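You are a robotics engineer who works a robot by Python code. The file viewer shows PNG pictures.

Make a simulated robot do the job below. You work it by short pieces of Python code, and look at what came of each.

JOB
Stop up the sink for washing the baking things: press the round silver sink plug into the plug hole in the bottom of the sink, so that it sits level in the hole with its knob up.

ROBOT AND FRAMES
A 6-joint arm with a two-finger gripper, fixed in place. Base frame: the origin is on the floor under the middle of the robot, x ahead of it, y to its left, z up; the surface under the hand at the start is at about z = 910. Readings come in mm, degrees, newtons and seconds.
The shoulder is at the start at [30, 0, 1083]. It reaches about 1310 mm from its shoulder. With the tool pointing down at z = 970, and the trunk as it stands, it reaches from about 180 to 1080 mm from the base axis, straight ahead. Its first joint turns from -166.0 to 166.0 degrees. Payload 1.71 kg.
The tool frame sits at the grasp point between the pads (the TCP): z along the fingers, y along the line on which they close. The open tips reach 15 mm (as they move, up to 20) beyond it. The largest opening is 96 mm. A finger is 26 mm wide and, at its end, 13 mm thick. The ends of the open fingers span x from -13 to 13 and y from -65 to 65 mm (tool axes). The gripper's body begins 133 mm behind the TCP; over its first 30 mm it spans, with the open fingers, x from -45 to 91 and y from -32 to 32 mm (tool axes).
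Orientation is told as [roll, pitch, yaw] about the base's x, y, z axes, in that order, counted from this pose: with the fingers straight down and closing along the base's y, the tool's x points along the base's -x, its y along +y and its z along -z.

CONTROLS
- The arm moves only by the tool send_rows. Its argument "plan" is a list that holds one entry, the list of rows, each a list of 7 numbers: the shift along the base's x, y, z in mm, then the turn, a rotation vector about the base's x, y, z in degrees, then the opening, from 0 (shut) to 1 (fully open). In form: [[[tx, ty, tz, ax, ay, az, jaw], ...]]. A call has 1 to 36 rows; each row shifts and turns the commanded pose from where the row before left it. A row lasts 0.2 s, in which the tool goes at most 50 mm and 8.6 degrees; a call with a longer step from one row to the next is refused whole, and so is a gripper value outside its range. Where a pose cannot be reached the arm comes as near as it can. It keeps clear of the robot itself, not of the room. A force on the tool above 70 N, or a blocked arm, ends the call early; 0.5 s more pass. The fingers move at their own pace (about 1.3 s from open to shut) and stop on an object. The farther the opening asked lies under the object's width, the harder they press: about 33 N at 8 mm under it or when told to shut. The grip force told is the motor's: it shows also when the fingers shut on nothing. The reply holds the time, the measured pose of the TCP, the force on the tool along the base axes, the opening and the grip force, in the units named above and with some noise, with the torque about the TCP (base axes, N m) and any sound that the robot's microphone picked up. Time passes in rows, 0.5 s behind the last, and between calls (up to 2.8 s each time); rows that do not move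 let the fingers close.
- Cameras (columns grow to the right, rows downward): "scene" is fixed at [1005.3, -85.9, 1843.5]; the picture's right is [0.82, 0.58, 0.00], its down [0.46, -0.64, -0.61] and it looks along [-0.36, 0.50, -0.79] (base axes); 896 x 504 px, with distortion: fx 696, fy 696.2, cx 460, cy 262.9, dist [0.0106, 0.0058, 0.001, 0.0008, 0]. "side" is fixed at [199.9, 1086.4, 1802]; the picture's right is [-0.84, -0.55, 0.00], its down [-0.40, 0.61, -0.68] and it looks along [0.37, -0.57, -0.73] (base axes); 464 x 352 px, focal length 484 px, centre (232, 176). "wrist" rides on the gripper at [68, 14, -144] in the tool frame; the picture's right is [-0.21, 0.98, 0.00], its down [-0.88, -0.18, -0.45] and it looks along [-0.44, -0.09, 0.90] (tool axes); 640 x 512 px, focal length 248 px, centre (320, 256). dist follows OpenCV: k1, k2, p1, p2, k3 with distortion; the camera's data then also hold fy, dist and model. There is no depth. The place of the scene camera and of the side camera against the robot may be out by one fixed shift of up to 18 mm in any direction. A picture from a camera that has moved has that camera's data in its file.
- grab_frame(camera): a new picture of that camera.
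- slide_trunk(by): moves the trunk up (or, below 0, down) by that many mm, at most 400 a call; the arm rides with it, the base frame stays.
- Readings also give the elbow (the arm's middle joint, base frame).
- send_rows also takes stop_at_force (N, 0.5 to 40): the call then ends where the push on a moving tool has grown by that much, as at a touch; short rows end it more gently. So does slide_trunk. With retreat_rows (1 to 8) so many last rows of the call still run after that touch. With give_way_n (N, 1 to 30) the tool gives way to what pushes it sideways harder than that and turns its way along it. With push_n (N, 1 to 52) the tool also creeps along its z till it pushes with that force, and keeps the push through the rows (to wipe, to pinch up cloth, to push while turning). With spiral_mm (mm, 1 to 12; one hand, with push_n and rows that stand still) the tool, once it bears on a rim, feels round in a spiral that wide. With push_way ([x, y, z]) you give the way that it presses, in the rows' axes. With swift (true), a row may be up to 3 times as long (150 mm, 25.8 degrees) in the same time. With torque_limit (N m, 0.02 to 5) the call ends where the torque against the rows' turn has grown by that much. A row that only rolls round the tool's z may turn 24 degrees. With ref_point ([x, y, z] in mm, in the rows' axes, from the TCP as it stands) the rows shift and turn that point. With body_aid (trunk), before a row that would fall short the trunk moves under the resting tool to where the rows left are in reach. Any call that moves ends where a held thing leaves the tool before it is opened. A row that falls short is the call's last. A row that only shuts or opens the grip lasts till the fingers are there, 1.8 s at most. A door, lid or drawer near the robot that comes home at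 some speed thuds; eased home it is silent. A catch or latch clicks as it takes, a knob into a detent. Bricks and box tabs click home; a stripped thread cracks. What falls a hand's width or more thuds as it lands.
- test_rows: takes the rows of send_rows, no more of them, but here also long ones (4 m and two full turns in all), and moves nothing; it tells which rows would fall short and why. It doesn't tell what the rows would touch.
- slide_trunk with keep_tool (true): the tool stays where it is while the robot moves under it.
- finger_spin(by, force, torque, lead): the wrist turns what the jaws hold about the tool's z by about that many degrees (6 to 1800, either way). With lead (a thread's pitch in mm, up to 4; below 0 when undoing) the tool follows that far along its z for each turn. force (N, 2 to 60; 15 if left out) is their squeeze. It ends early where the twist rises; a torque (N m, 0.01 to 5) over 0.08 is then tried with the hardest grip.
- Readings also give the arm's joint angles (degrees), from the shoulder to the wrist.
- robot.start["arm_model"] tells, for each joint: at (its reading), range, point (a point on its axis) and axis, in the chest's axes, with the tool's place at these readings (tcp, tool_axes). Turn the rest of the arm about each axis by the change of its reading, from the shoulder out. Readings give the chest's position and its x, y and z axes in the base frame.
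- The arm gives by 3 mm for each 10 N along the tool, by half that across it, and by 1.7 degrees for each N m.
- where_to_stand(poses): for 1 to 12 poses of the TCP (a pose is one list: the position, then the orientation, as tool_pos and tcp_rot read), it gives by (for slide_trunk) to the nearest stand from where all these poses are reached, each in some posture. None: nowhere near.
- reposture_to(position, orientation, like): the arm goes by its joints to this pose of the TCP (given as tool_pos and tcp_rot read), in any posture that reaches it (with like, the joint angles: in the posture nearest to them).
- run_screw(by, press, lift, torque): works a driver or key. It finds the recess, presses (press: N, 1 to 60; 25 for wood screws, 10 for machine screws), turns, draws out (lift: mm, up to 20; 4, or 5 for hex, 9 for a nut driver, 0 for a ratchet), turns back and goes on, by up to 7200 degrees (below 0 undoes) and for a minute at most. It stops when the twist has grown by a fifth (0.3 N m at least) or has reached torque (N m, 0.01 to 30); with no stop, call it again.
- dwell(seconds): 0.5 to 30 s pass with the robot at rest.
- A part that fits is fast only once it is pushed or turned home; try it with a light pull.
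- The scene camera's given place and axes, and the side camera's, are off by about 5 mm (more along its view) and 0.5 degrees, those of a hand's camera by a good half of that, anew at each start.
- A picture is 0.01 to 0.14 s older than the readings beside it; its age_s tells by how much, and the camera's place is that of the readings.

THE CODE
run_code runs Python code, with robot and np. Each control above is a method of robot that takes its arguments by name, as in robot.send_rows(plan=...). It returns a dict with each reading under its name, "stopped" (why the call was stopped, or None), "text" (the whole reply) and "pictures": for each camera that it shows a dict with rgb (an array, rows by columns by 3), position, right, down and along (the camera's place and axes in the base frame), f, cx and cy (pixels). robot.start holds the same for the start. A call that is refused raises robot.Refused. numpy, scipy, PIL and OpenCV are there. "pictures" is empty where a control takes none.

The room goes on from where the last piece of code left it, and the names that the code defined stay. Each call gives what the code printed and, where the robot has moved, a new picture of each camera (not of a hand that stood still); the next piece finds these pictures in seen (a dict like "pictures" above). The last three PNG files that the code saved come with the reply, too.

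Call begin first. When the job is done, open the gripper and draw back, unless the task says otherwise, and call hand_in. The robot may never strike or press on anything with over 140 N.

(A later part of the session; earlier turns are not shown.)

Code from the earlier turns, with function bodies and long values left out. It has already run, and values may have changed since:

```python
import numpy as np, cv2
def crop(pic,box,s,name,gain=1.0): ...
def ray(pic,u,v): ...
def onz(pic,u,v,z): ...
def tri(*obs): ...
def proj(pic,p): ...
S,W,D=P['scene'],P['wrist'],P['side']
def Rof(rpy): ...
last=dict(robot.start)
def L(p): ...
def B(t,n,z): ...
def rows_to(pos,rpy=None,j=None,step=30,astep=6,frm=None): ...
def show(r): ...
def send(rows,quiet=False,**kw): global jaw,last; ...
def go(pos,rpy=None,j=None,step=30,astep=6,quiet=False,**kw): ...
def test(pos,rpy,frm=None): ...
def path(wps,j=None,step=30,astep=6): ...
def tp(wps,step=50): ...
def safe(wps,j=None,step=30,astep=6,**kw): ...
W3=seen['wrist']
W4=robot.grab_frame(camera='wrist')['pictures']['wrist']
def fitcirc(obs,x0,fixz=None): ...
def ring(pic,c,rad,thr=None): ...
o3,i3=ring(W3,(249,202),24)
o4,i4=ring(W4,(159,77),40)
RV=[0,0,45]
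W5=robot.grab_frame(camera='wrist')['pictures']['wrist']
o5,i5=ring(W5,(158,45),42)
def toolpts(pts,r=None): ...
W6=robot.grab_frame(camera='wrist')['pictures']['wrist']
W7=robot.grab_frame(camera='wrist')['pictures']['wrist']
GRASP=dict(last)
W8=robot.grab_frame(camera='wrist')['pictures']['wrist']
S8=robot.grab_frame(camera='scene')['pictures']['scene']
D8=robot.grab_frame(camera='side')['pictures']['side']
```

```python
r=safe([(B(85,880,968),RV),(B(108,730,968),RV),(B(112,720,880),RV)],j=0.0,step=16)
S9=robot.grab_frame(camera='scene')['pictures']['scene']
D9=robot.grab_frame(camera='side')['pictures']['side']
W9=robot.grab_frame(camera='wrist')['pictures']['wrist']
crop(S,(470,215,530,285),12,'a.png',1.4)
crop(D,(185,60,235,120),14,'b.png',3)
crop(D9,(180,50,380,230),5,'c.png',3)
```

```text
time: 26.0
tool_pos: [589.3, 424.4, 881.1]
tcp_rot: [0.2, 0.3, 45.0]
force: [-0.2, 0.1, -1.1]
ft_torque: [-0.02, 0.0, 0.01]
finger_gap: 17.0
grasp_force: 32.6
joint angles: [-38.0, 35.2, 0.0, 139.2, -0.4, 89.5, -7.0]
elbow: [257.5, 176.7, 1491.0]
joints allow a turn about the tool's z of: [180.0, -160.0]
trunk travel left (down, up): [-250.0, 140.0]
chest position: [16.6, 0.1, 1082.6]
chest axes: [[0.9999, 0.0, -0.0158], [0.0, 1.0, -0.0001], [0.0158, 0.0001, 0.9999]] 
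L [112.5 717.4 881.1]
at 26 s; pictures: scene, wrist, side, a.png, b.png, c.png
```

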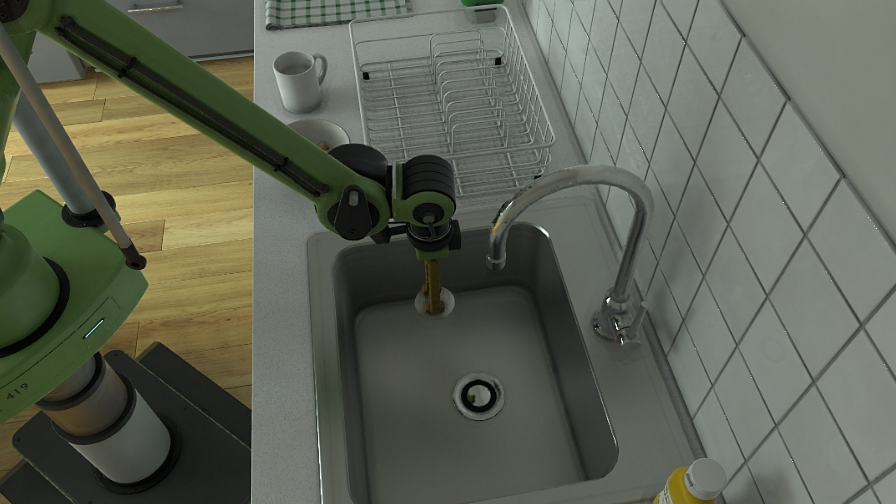

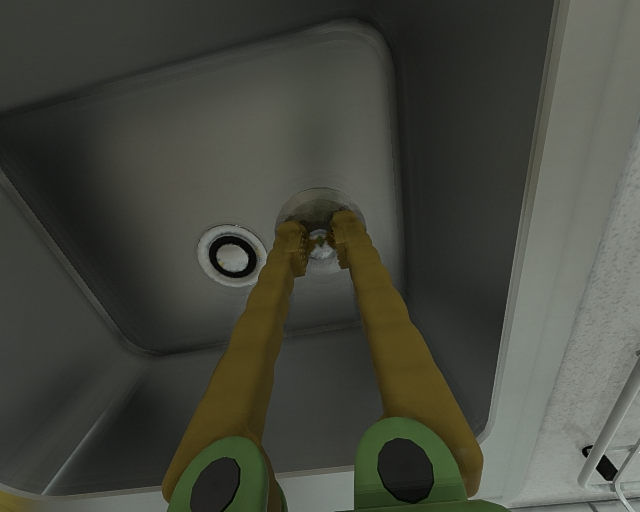

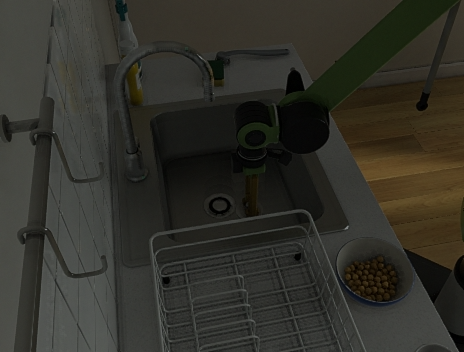

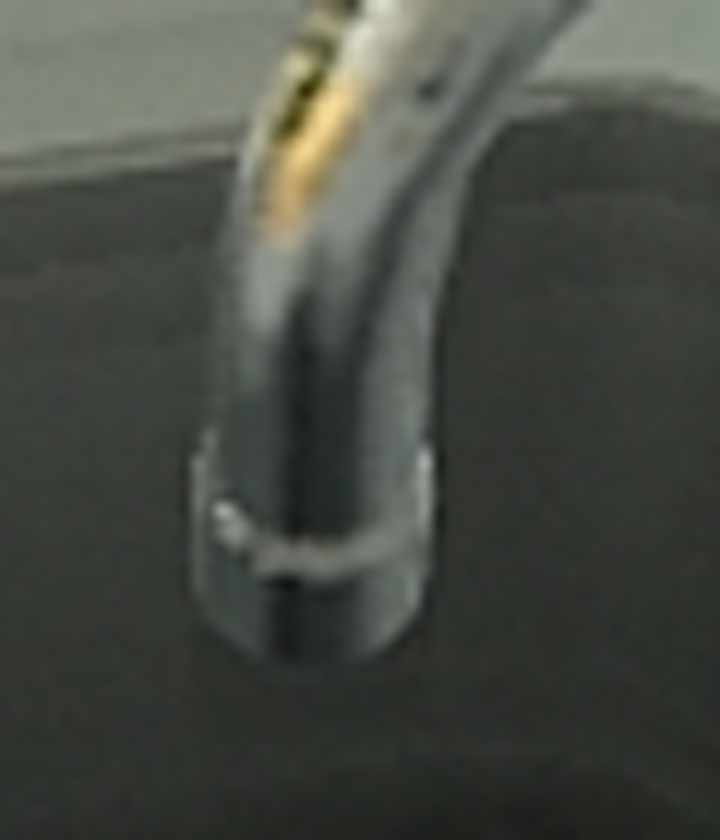

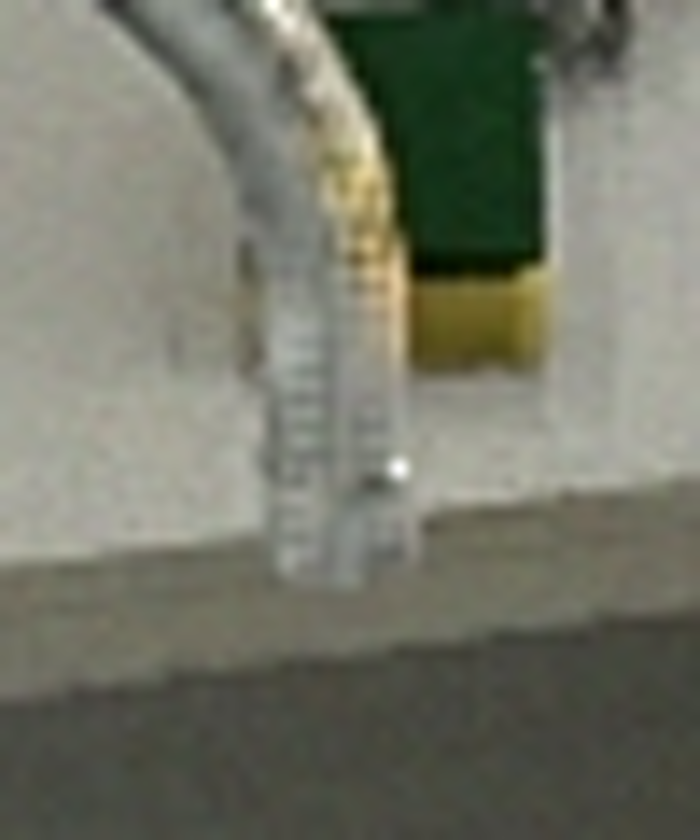

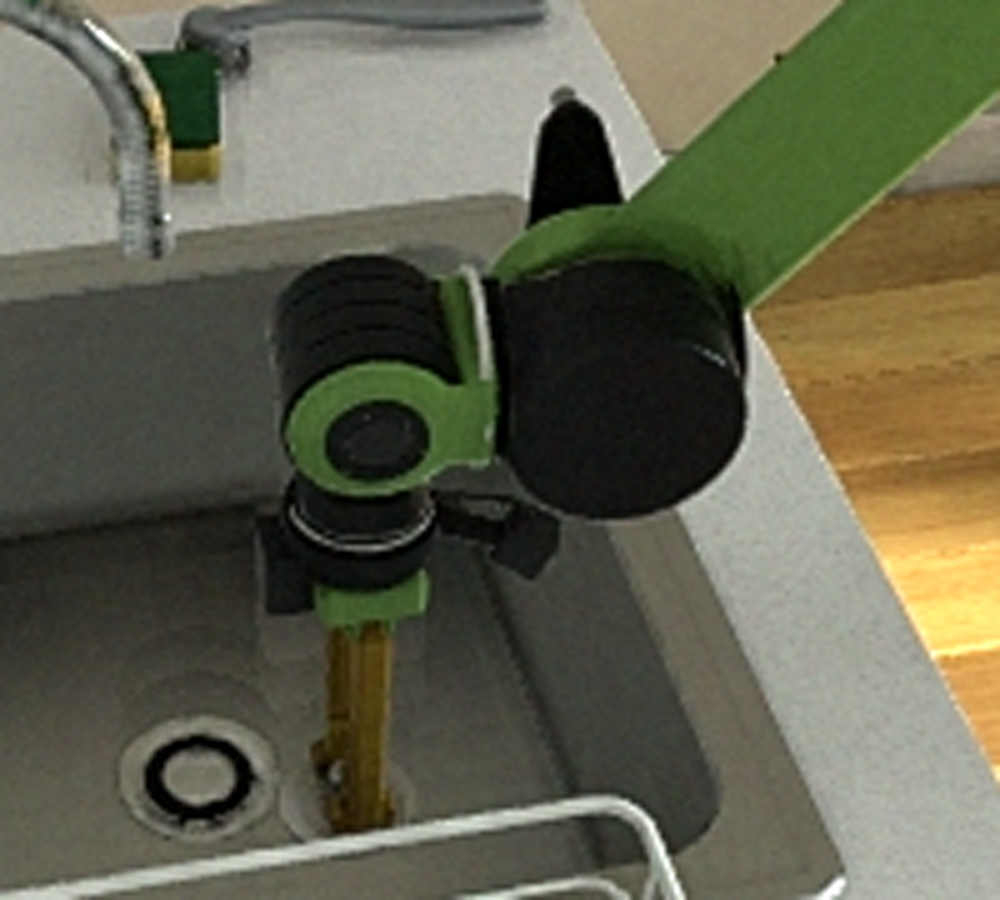

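```python
sp,e=tri((S,495.8,262.5),(D,209.6,98.2));print('spout raw',L(sp),e)
h,e=tri((S,478.8,396),(D,219.6,205.4));print('hole raw',L(h))
lv,e=tri((S9,354,192),(D9,292.6,68));print('lever raw',L(lv),e)
print('spout above hole',sp[2]-h[2])
o9,i9=ring(W9,(233,257),28)
o6,i6=ring(W6,(141,31),44)
for nm,ob in (('outer',[(W3,o3),(W4,o4),(W5,o5),(W9,o9)]),('inner',[(W3,i3),(W4,i4),(W5,i5),(W9,i9)])):
    x,s=fitcirc(ob,[*B(224,768,750),25]);print(nm,L(x[:3]),x[3],s)
for nm,ob in (('3',[(W3,i3)]),('4',[(W4,i4)]),('9',[(W9,i9)])):
    x,s=fitcirc(ob,[*B(224,768,750),25],fixz=739);print(nm,L(x[:3]),x[3],s)
crop(W9,(185,170,385,300),5,'a.png',1.4)
```

```text
spout raw [ 227.   786.6 1131.4] [3.8, 3.8]
hole raw [223.6 772.2 756.5]
lever raw [ 165.7  620.  1228.8] [2.7, 2.7]
spout above hole 374.8078991121223
outer [235.7 770.7 737. ] 31.120304833160386 0.7975409655082312
inner [235.5 770.2 739.5] 20.296730474132534 0.4387246551674345
3 [235.8 770.2 733.5] 20.639475074678813 0.3388379702147834
4 [235.8 769.7 750. ] 20.241661008813583 0.2933915501646566
9 [236.2 770.7 784. ] 20.326834034910565 0.2986840698376624
at 26 s; pictures: a.png
```

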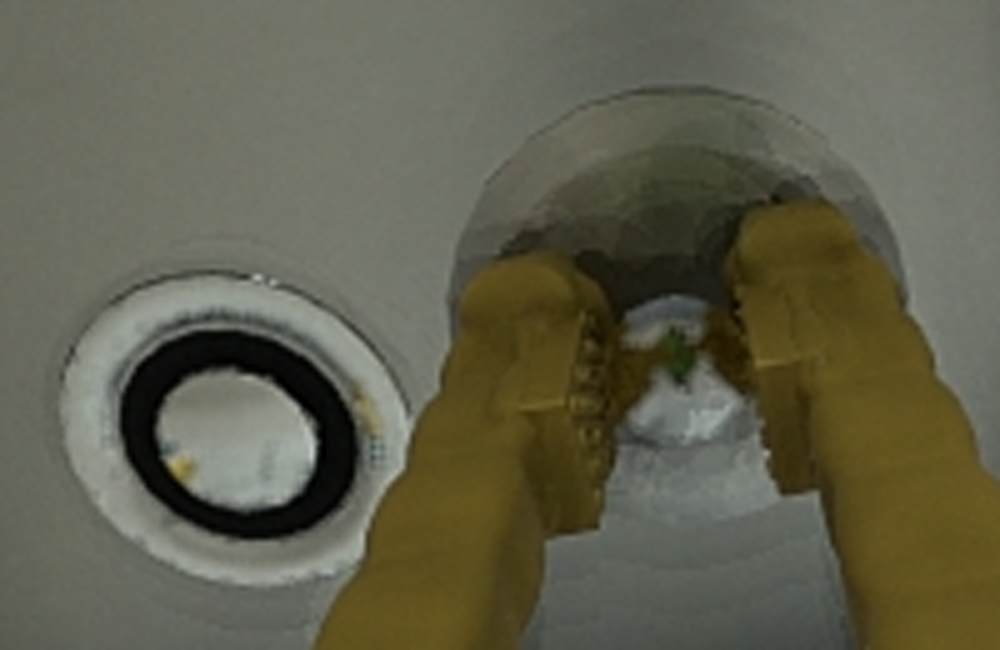

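```python
d7=[(250+x/6,160+y/6) for x,y in [(148,370),(190,280),(260,212),(330,183),(420,168),(520,185),(600,228),(660,290),(695,370),(420,688),(340,678),(520,672)]]
x,s=fitcirc([(W7,d7)],[*B(76,974,912),33],fixz=912.1);print('disc in W7',L(x[:3])[:2],x[3],s)
off=np.array(GRASP['tool_pos'])-x[:3]; off[2]=0; print('offset',L(off))
r=safe([(B(120,735,830),RV),(B(135,760,792),RV)],j=0.0,step=10,stop_at_force=5)
W10=robot.grab_frame(camera='wrist')['pictures']['wrist']
uv=proj(W10,B(235.8,770.3,739))[0];print(uv)
o10,i10=ring(W10,uv,42)
for nm,ob in (('outer',[(W3,o3),(W4,o4),(W9,o9),(W10,o10)]),('inner',[(W3,i3),(W4,i4),(W9,i9),(W10,i10)])):
    x,s=fitcirc(ob,[*B(224,768,750),25]);print(nm,L(x[:3]),x[3],s)
crop(W10,(130,160,390,330),4,'a.png',1.4)
```

```text
disc in W7 [ 76.6 974.1] 34.60311469642374 0.16754073846073594
offset [1.3 0.8 0. ]
time: 30.5
tool_pos: [638.9, 440.5, 791.3]
tcp_rot: [0.1, -0.3, 45.0]
force: [-0.1, -0.2, -0.6]
ft_torque: [0.01, 0.0, 0.02]
finger_gap: 17.0
grasp_force: 33.0
joint angles: [-36.6, 46.8, 0.0, 143.7, -0.4, 89.1, -8.4]
elbow: [323.5, 216.2, 1425.9]
joints allow a turn about the tool's z of: [180.0, -160.0]
trunk travel left (down, up): [-250.0, 140.0]
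chest position: [16.6, -0.0, 1082.6]
chest axes: [[0.9999, 0.0, -0.0158], [0.0, 1.0, 0.0], [0.0158, 0.0, 0.9999]] 
L [136.  764.  791.3]
[207.3 256.2]
outer [236.5 770.3 735.8] 30.935069471997718 0.8784724686732098
inner [235.9 769.7 738.9] 20.367566865048328 0.673648569380212
at 31 s; pictures: scene, wrist, side, a.png
```

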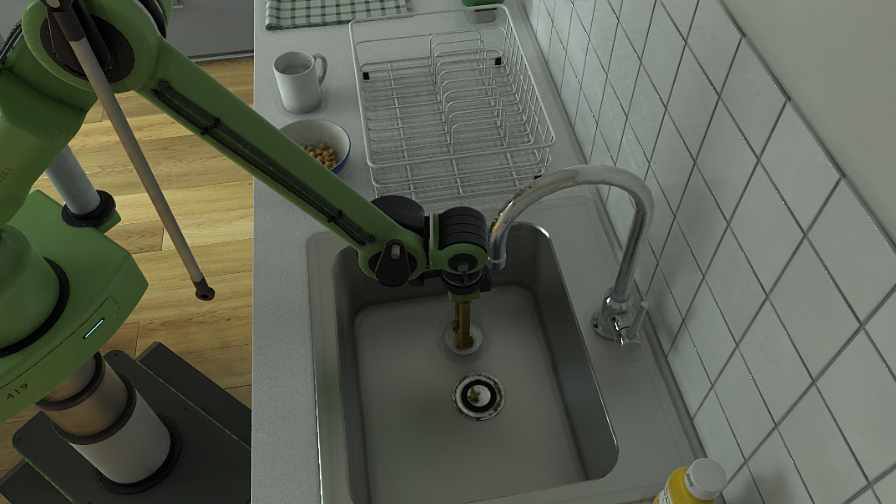

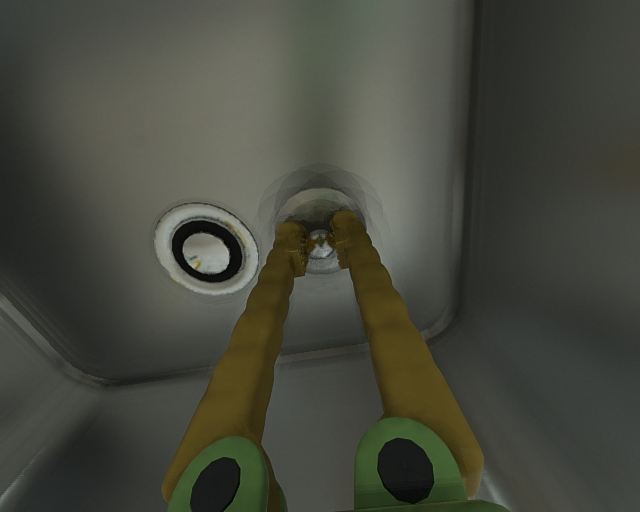

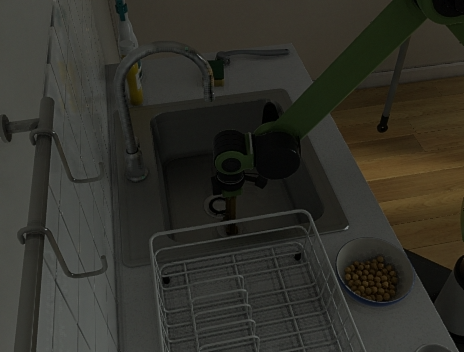

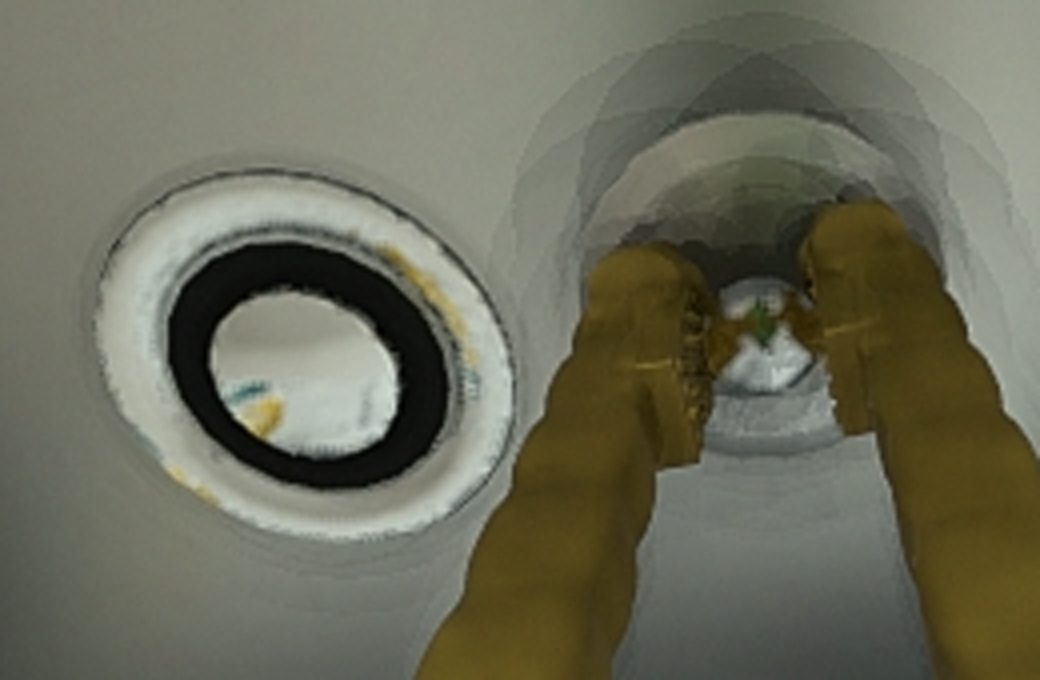

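```python
r=safe([(B(237.3,770.8,786),RV)],j=0.0,step=5,stop_at_force=4)
W11=robot.grab_frame(camera='wrist')['pictures']['wrist']
S11=robot.grab_frame(camera='scene')['pictures']['scene']
D11=robot.grab_frame(camera='side')['pictures']['side']
crop(W11,(245,150,395,300),6,'a.png',1.4)
crop(S11,(435,345,525,435),10,'b.png',1.4)
crop(D11,(170,70,300,230),6,'c.png',3)
```

```text
time: 35.3
tool_pos: [712.2, 372.8, 784.0]
tcp_rot: [-0.2, -0.1, 45.0]
force: [0.5, -0.6, 0.3]
ft_torque: [-0.01, -0.01, 0.0]
finger_gap: 17.0
grasp_force: 32.5
joint angles: [-29.3, 49.1, 0.0, 141.7, -0.6, 89.0, -15.7]
elbow: [358.5, 186.1, 1408.9]
joints allow a turn about the tool's z of: [180.0, -150.0]
trunk travel left (down, up): [-250.0, 140.0]
chest position: [16.7, 0.1, 1082.6]
chest axes: [[0.9999, 0.0, -0.0159], [0.0, 1.0, -0.0001], [0.0159, 0.0001, 0.9999]] 
L [235.6 768.6 784. ]
at 35 s; pictures: scene, wrist, side, a.png, b.png, c.png
```

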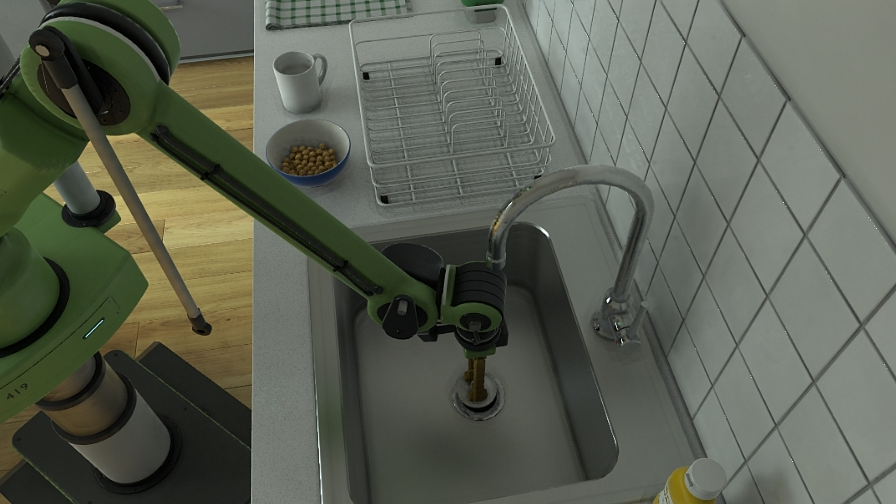

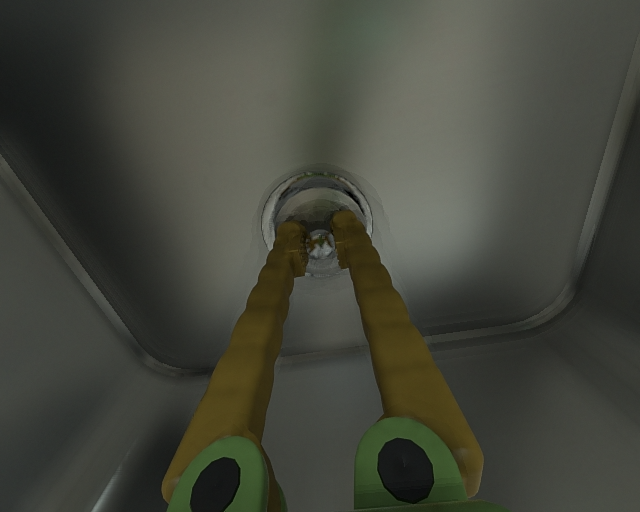

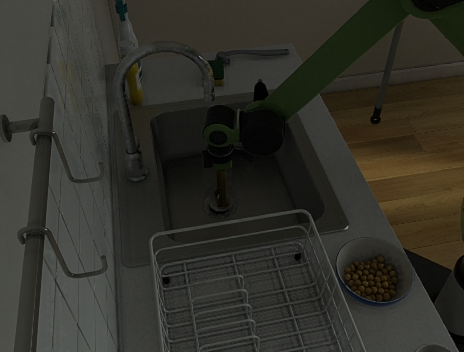

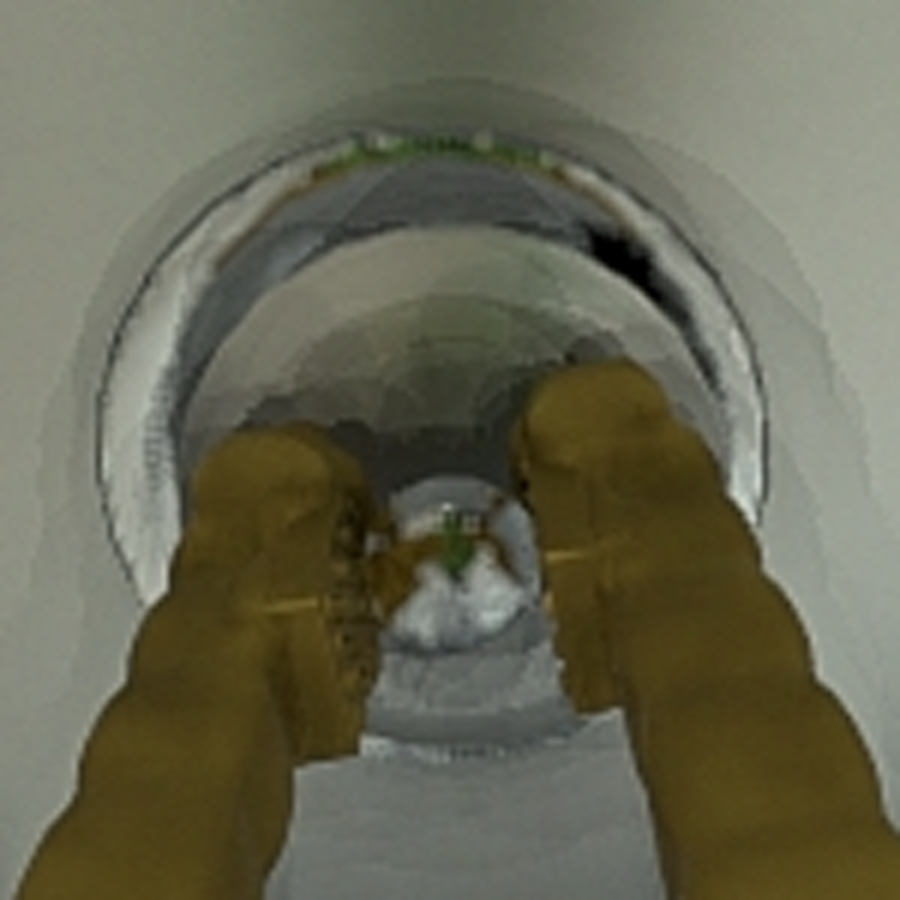

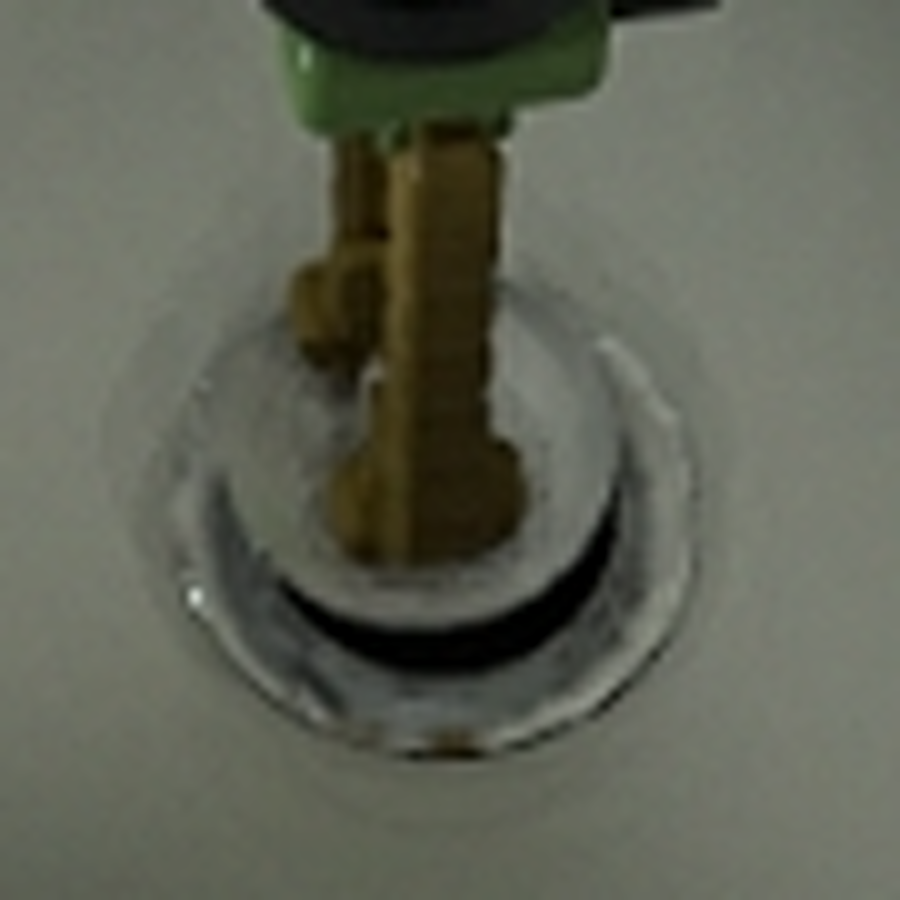

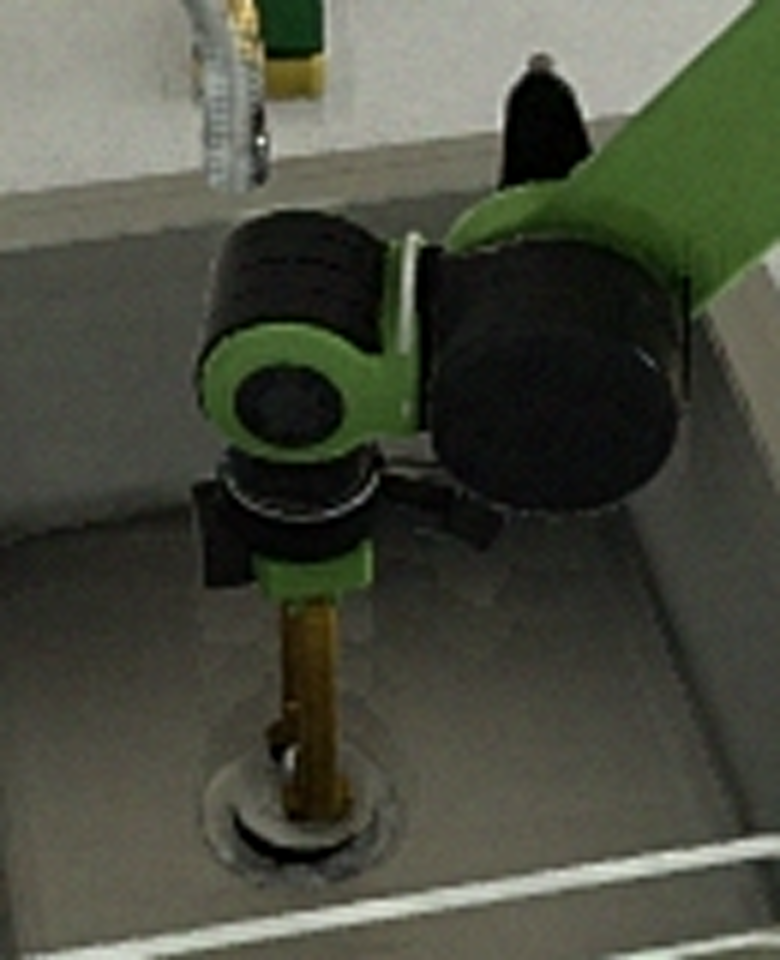

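```python
f11=[(245+x/6,150+y/6) for x,y in [(100,450),(113,355),(160,270),(240,185),(330,140),(440,128),(570,165),(660,225),(730,305),(766,420),(760,520),(115,560),(140,605),(450,762),(365,752),(560,745)]]
for z in (736,738,740):
    x,s=fitcirc([(W11,f11)],[*B(236,770,z),45],fixz=z);print('flange',z,L(x[:3])[:2],x[3],s)
f10=[(130+x/4,160+y/4) for x,y in [(95,310),(130,220),(200,178),(270,170),(380,200),(470,280),(515,390),(490,480),(420,530),(350,540),(240,515),(140,440)]]
f4=[(105+x/8,15+y/8) for x,y in [(95,340),(160,165),(310,100),(480,155),(660,325),(765,580),(700,790),(550,862),(400,820),(170,590)]]
x,s=fitcirc([(W11,f11),(W10,f10),(W4,f4)],[*B(236,770,738),45]);print('flange all',L(x[:3]),x[3],s)
d11=[(245+x/6,150+y/6) for x,y in [(180,430),(220,340),(290,275),(360,243),(450,227),(550,245),(630,288),(690,350),(722,420),(450,748)]]
zd=last['tool_pos'][2]-(941.3-912.1)
x,s=fitcirc([(W11,d11)],[*B(236,770,zd),33],fixz=zd);print('disc',L(x[:3])[:2],x[3],s)
```

```text
flange 736 [236.2 771.8] 45.70866890236125 0.4952592185268514
flange 738 [236. 771.] 45.234267631556946 0.49011900871343494
flange 740 [235.9 770.3] 44.75986899270683 0.4849787989266017
flange all [236.  769.7 737.3] 45.098167477184205 1.0873649468061701
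disc [232.9 769.3] 34.772227541095205 0.11136073820944675
at 35 s; pictures: none, as the robot has not moved
```

```python
r=safe([(B(238.3,770.5,776),RV)],j=0.0,step=2,stop_at_force=3)
send([[0,0,0,0,0,0,0.0]]*2,quiet=True);show(last)
W12=robot.grab_frame(camera='wrist')['pictures']['wrist']
crop(W12,(245,150,395,300),6,'a.png',1.4)
```

```text
time: 36.8
tool_pos: [715.6, 372.6, 777.9]
tcp_rot: [-0.1, 0.3, 45.0]
force: [0.4, -0.2, -0.1]
ft_torque: [-0.01, 0.01, 0.0]
finger_gap: 17.0
grasp_force: 33.0
joint angles: [-29.2, 50.1, 0.0, 141.8, -0.7, 89.6, -15.9]
elbow: [362.0, 187.5, 1402.5]
joints allow a turn about the tool's z of: [180.0, -150.0]
trunk travel left (down, up): [-250.0, 140.0]
chest position: [16.8, 0.2, 1082.6]
chest axes: [[0.9999, 0.0, -0.0159], [0.0, 1.0, -0.0001], [0.0159, 0.0001, 0.9999]] 
L [238.2 770.8 777.9]
{'stopped': None, 'time': 37.2, 'tool_pos': [715.4, 372.6, 778.1], 'tcp_rot': [-0.1, 0.3, 45.0], 'force': [-0.7, 0.3, -0.5], 'ft_torque': [-0.02, -0.03, 0.02], 'finger_gap': 17.0, 'grasp_force': 32.7, 'joint angles': [-29.2, 50.1, 0.0, 141.8, -0.7, 89.6, -15.9], 'elbow': [366.9, 189.0, 1404.2]} L [238.  770.7 778.1]
at 37 s; pictures: scene, wrist, side, a.png
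```

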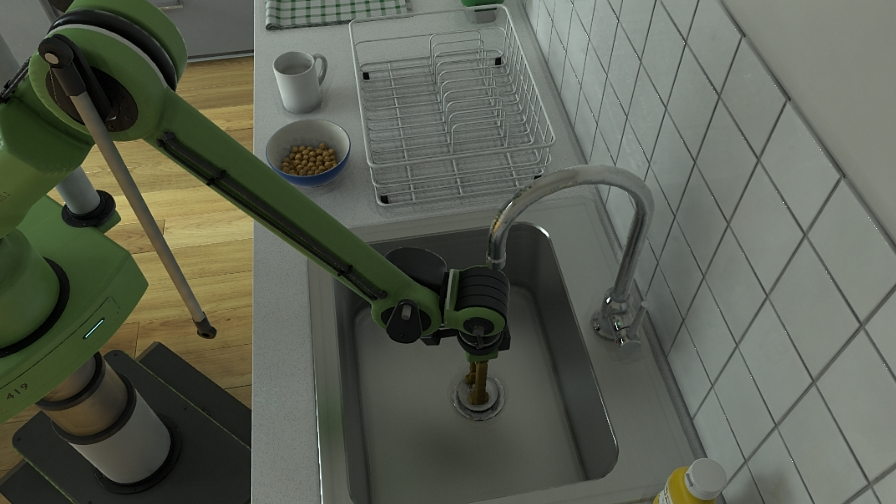

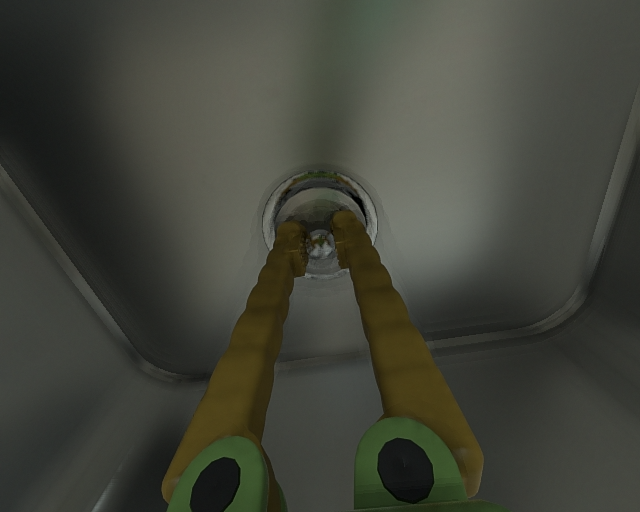

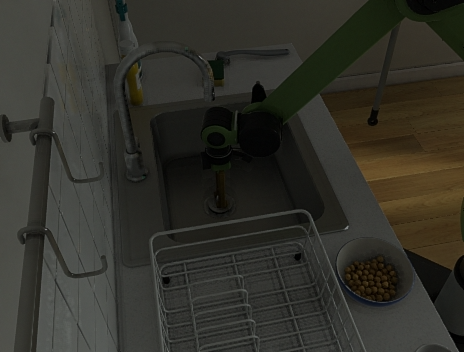

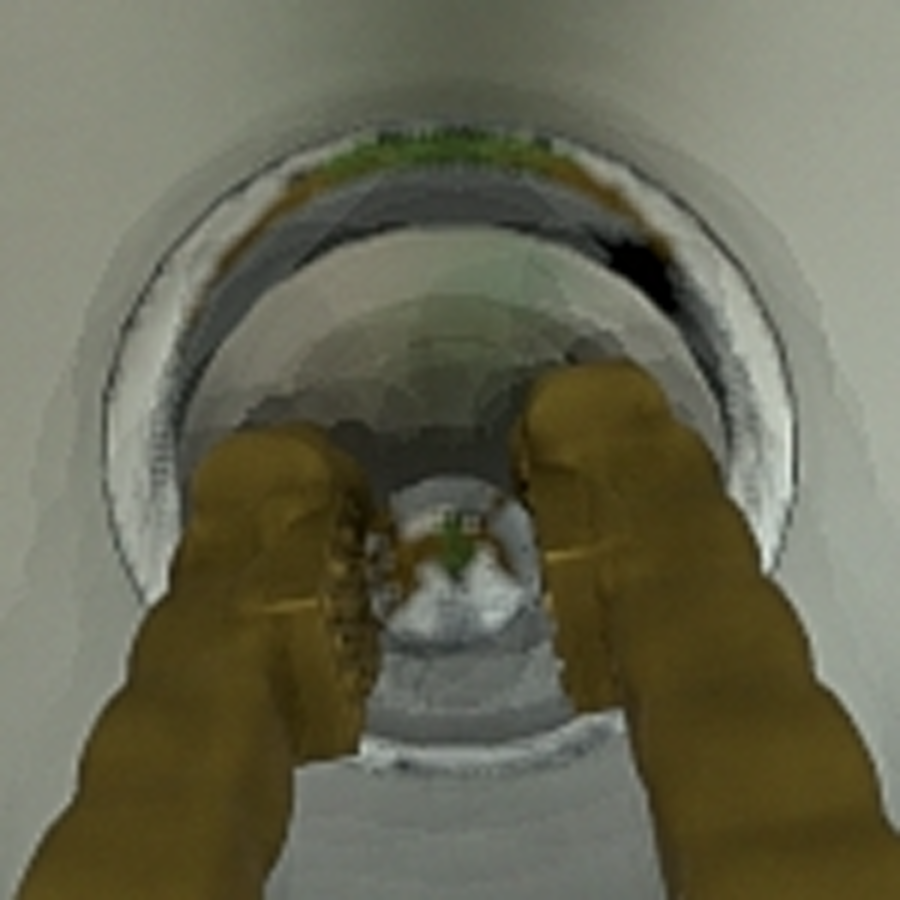

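```python
r=send([[0,0,-1,0,0,0,0.0]]*22,stop_at_force=4)
W13=robot.grab_frame(camera='wrist')['pictures']['wrist']
S13=robot.grab_frame(camera='scene')['pictures']['scene']
crop(W13,(245,150,395,300),6,'a.png',1.4)
crop(S13,(435,350,525,440),10,'b.png',1.4)
```

```text
time: 40.4
tool_pos: [714.8, 372.2, 765.2]
tcp_rot: [0.0, 0.2, 45.1]
force: [0.4, 1.1, 0.8]
ft_torque: [0.0, -0.05, -0.02]
finger_gap: 17.0
grasp_force: 32.6
joint angles: [-29.1, 51.0, 0.0, 142.8, -0.5, 89.4, -15.9]
elbow: [370.8, 188.6, 1399.5]
joints allow a turn about the tool's z of: [180.0, -150.0]
trunk travel left (down, up): [-250.0, 140.0]
chest position: [16.6, 0.1, 1082.6]
chest axes: [[0.9999, 0.0, -0.0158], [0.0, 1.0, -0.0001], [0.0158, 0.0001, 0.9999]]
stopped in row 14: the force on the tool changed by as much as was asked; the commanded pose now lies on the row's line, as far along as the tool got 
L [237.9 770.  765.2]
at 40 s; pictures: scene, wrist, side, a.png, b.png
```

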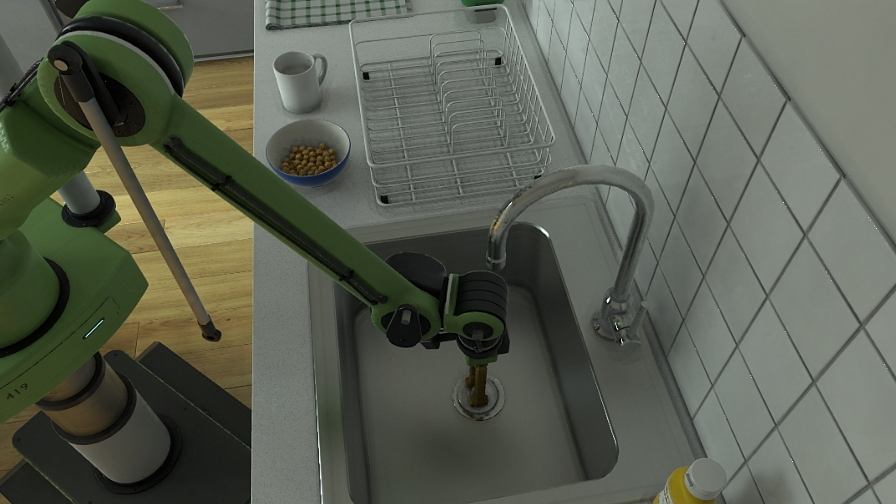

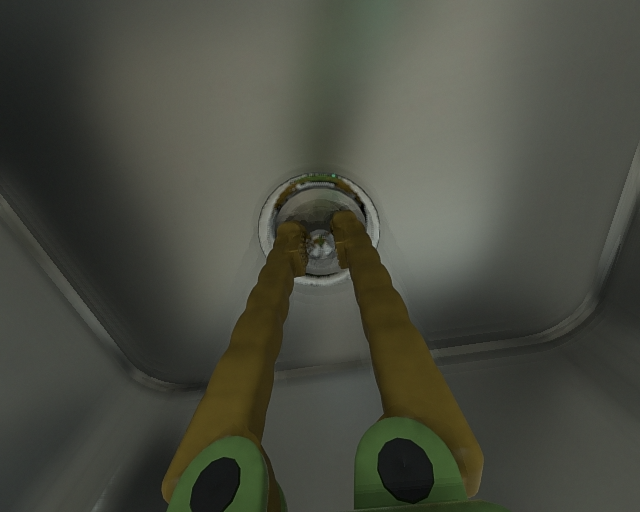

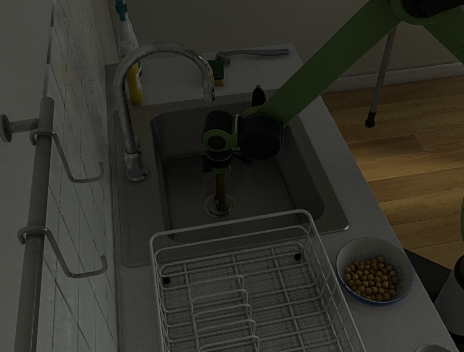

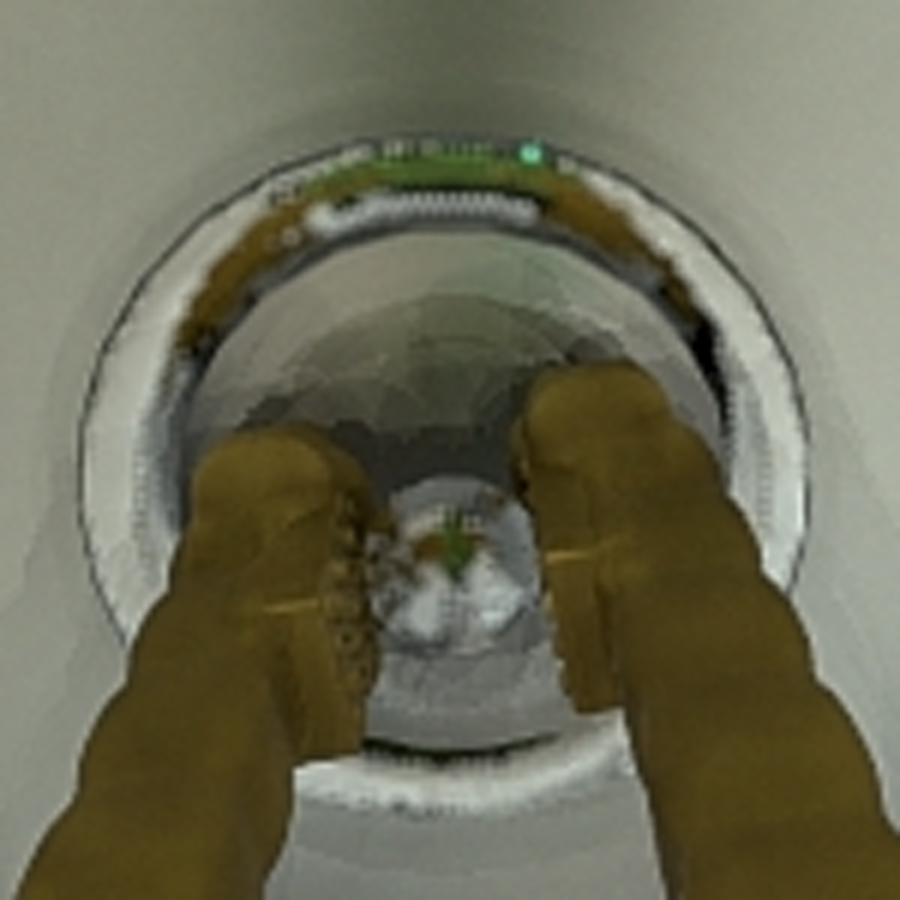

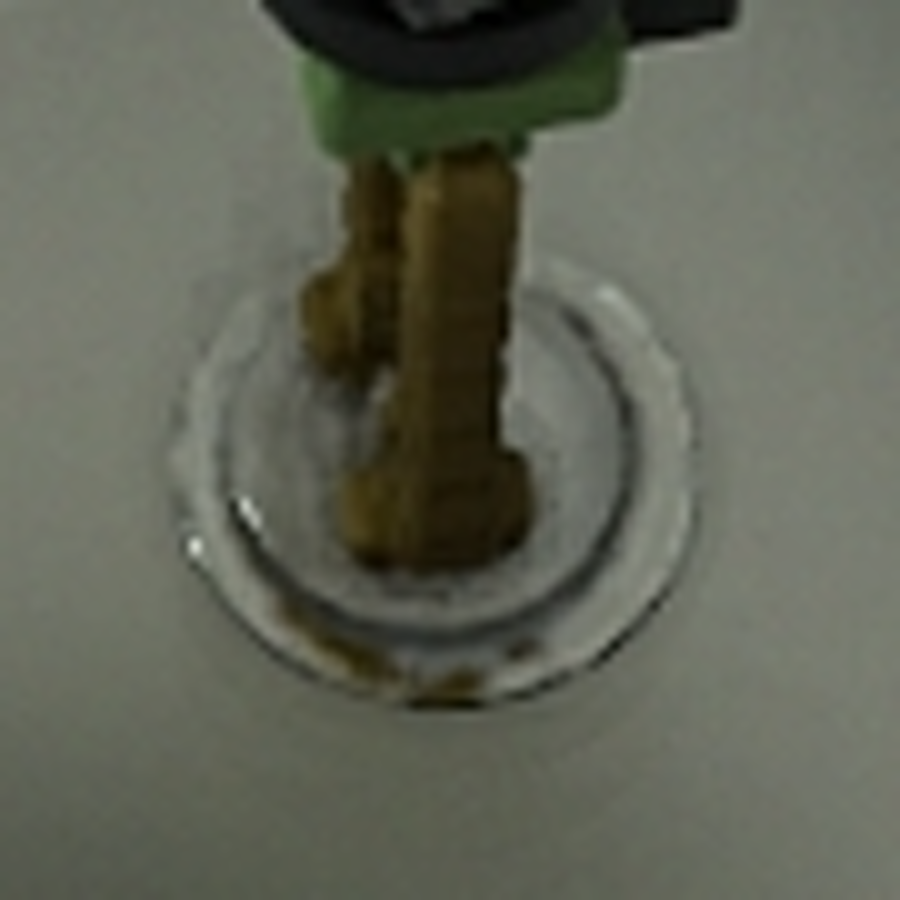

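```python
f13=[(245+x/6,150+y/6) for x,y in [(80,470),(100,355),(160,255),(250,180),(350,142),(450,133),(570,152),(680,215),(765,310),(808,440),(800,560),(92,570),(125,645),(440,815),(300,793),(630,778)]]
for z in (736,738):
    x,s=fitcirc([(W13,f13)],[*B(236,770,z),45],fixz=z);print('flange',z,L(x[:3])[:2],x[3],s)
zd=last['tool_pos'][2]-(941.3-912.1)
x,s=fitcirc([(W13,d11)],[*B(236,770,zd),33],fixz=zd);print('disc',zd,L(x[:3])[:2],x[3],s)
for i in range(5):
    r=send([[0,0,-0.5,0,0,0,0.0]]*2+[[0,0,0,0,0,0,0.0]]*3,quiet=True)
    print(L(r['tool_pos']),r['tcp_rot'],r.get('mean force'),r['ft_torque'],r['finger_gap'],[l for l in r['text'].split('\n') if 'sound' in l or 'heard' in l or 'click' in l])
    if r['mean force'][2]>18: break
W14=robot.grab_frame(camera='wrist')['pictures']['wrist']
crop(W14,(245,150,395,300),6,'a.png',1.4)
```

```text
flange 736 [236.8 771. ] 45.68155185841859 0.3058581629081187
flange 738 [236.6 770.2] 45.157984033923185 0.30235262235637106
disc 736.0000000000001 [235.7 770.7] 34.73489368140189 0.1362112649040723
[238.  769.7 765.2] [0.0, 0.2, 45.1] [0.34, 1.73, 3.0] [0.01, -0.02, 0.01] 17.0 []
[238.  769.9 765.2] [0.0, 0.2, 45.1] [-0.43, -1.31, 6.04] [-0.01, 0.01, 0.02] 17.0 []
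[237.9 770.  765.2] [0.0, 0.2, 45.1] [-0.14, -1.37, 5.78] [0.0, -0.02, 0.02] 17.0 []
[238.  769.8 765.1] [0.0, 0.2, 45.1] [1.6, 2.62, 11.55] [-0.01, -0.02, -0.02] 17.0 []
[237.9 769.7 765.1] [0.0, 0.2, 45.1] [0.36, -1.47, 13.87] [-0.01, -0.01, 0.03] 17.0 []
at 46 s; pictures: scene, wrist, side, a.png
```

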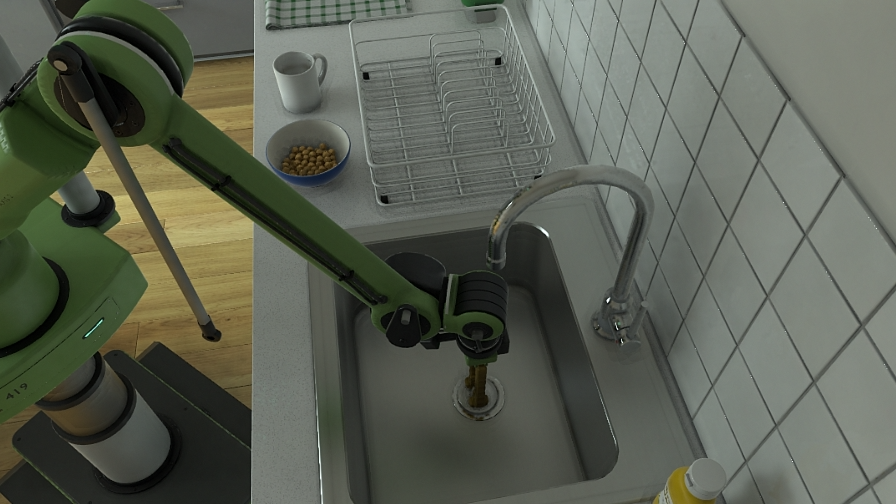

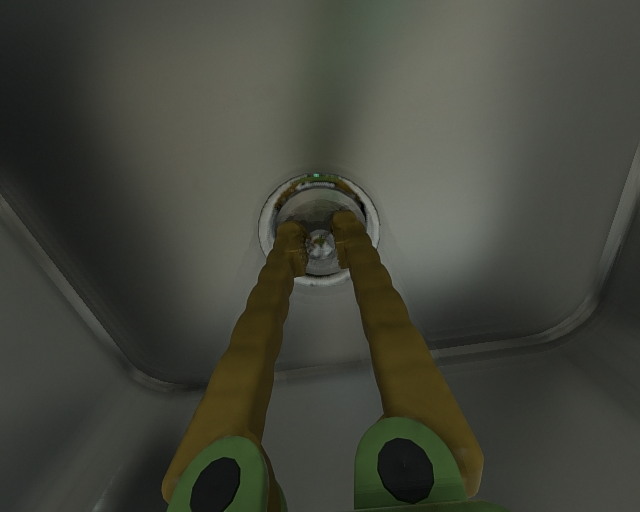

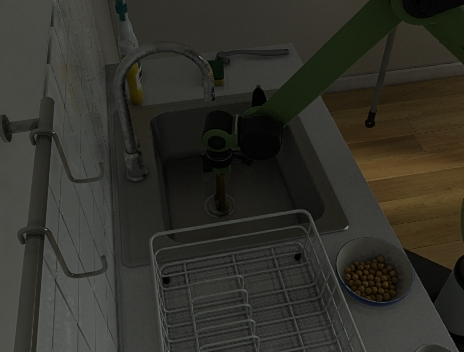

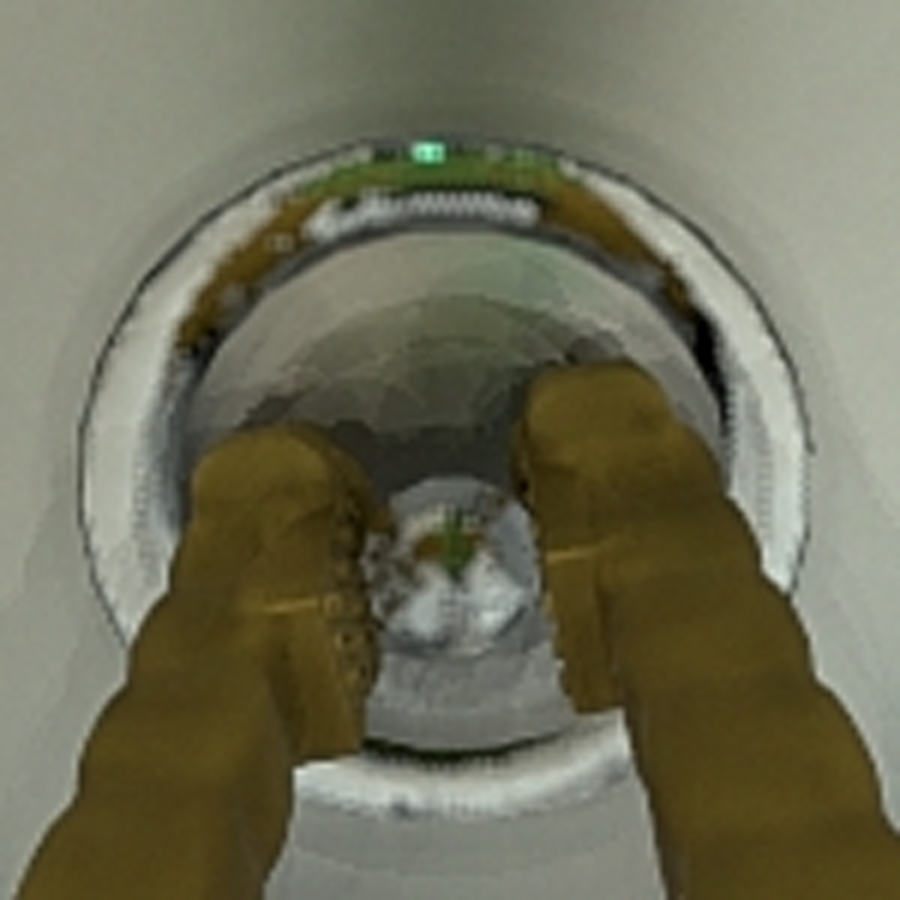

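```python
def extra(r):
    known=('time','tool_pos','tcp_rot','force','mean force','ft_torque','finger_gap','grasp_force','joint angles','elbow','joints allow','trunk travel','chest')
    return [l for l in r['text'].split('\n') if not l.startswith(known)]
for i in range(8):
    r=send([[0,0,-0.5,0,0,0,0.0]]*2+[[0,0,0,0,0,0,0.0]]*3,quiet=True)
    print(L(r['tool_pos']),r['tcp_rot'],r.get('mean force'),r['ft_torque'],r['finger_gap'],extra(r))
    if r['mean force'][2]>29: break
W15=robot.grab_frame(camera='wrist')['pictures']['wrist']
crop(W15,(245,150,395,300),6,'a.png',1.4)
```

```text
[238.  769.8 765.1] [0.0, 0.2, 45.1] [-1.09, 0.93, 13.91] [0.02, 0.0, 0.02] 17.0 []
[238.1 769.8 765. ] [0.0, 0.2, 45.1] [-1.14, 0.87, 16.93] [0.06, 0.01, 0.0] 17.0 []
[238.3 769.8 765. ] [0.0, 0.2, 45.1] [-1.21, 1.84, 19.16] [0.07, 0.04, -0.03] 17.0 []
[238.4 769.8 764.9] [0.0, 0.2, 45.1] [-0.78, 1.3, 22.47] [0.01, -0.02, 0.0] 17.0 []
[238.5 769.4 766.4] [0.0, 0.2, 45.1] [-0.71, 1.63, 24.99] [-0.01, 0.0, -0.01] 17.0 []
[238.4 769.3 766.3] [0.0, 0.2, 45.1] [1.54, -0.59, 27.99] [0.06, -0.03, -0.02] 17.0 []
[238.3 769.3 766.3] [0.0, 0.1, 45.1] [1.43, -0.13, 30.45] [0.1, -0.03, 0.0] 17.0 []
at 54 s; pictures: scene, wrist, side, a.png
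```

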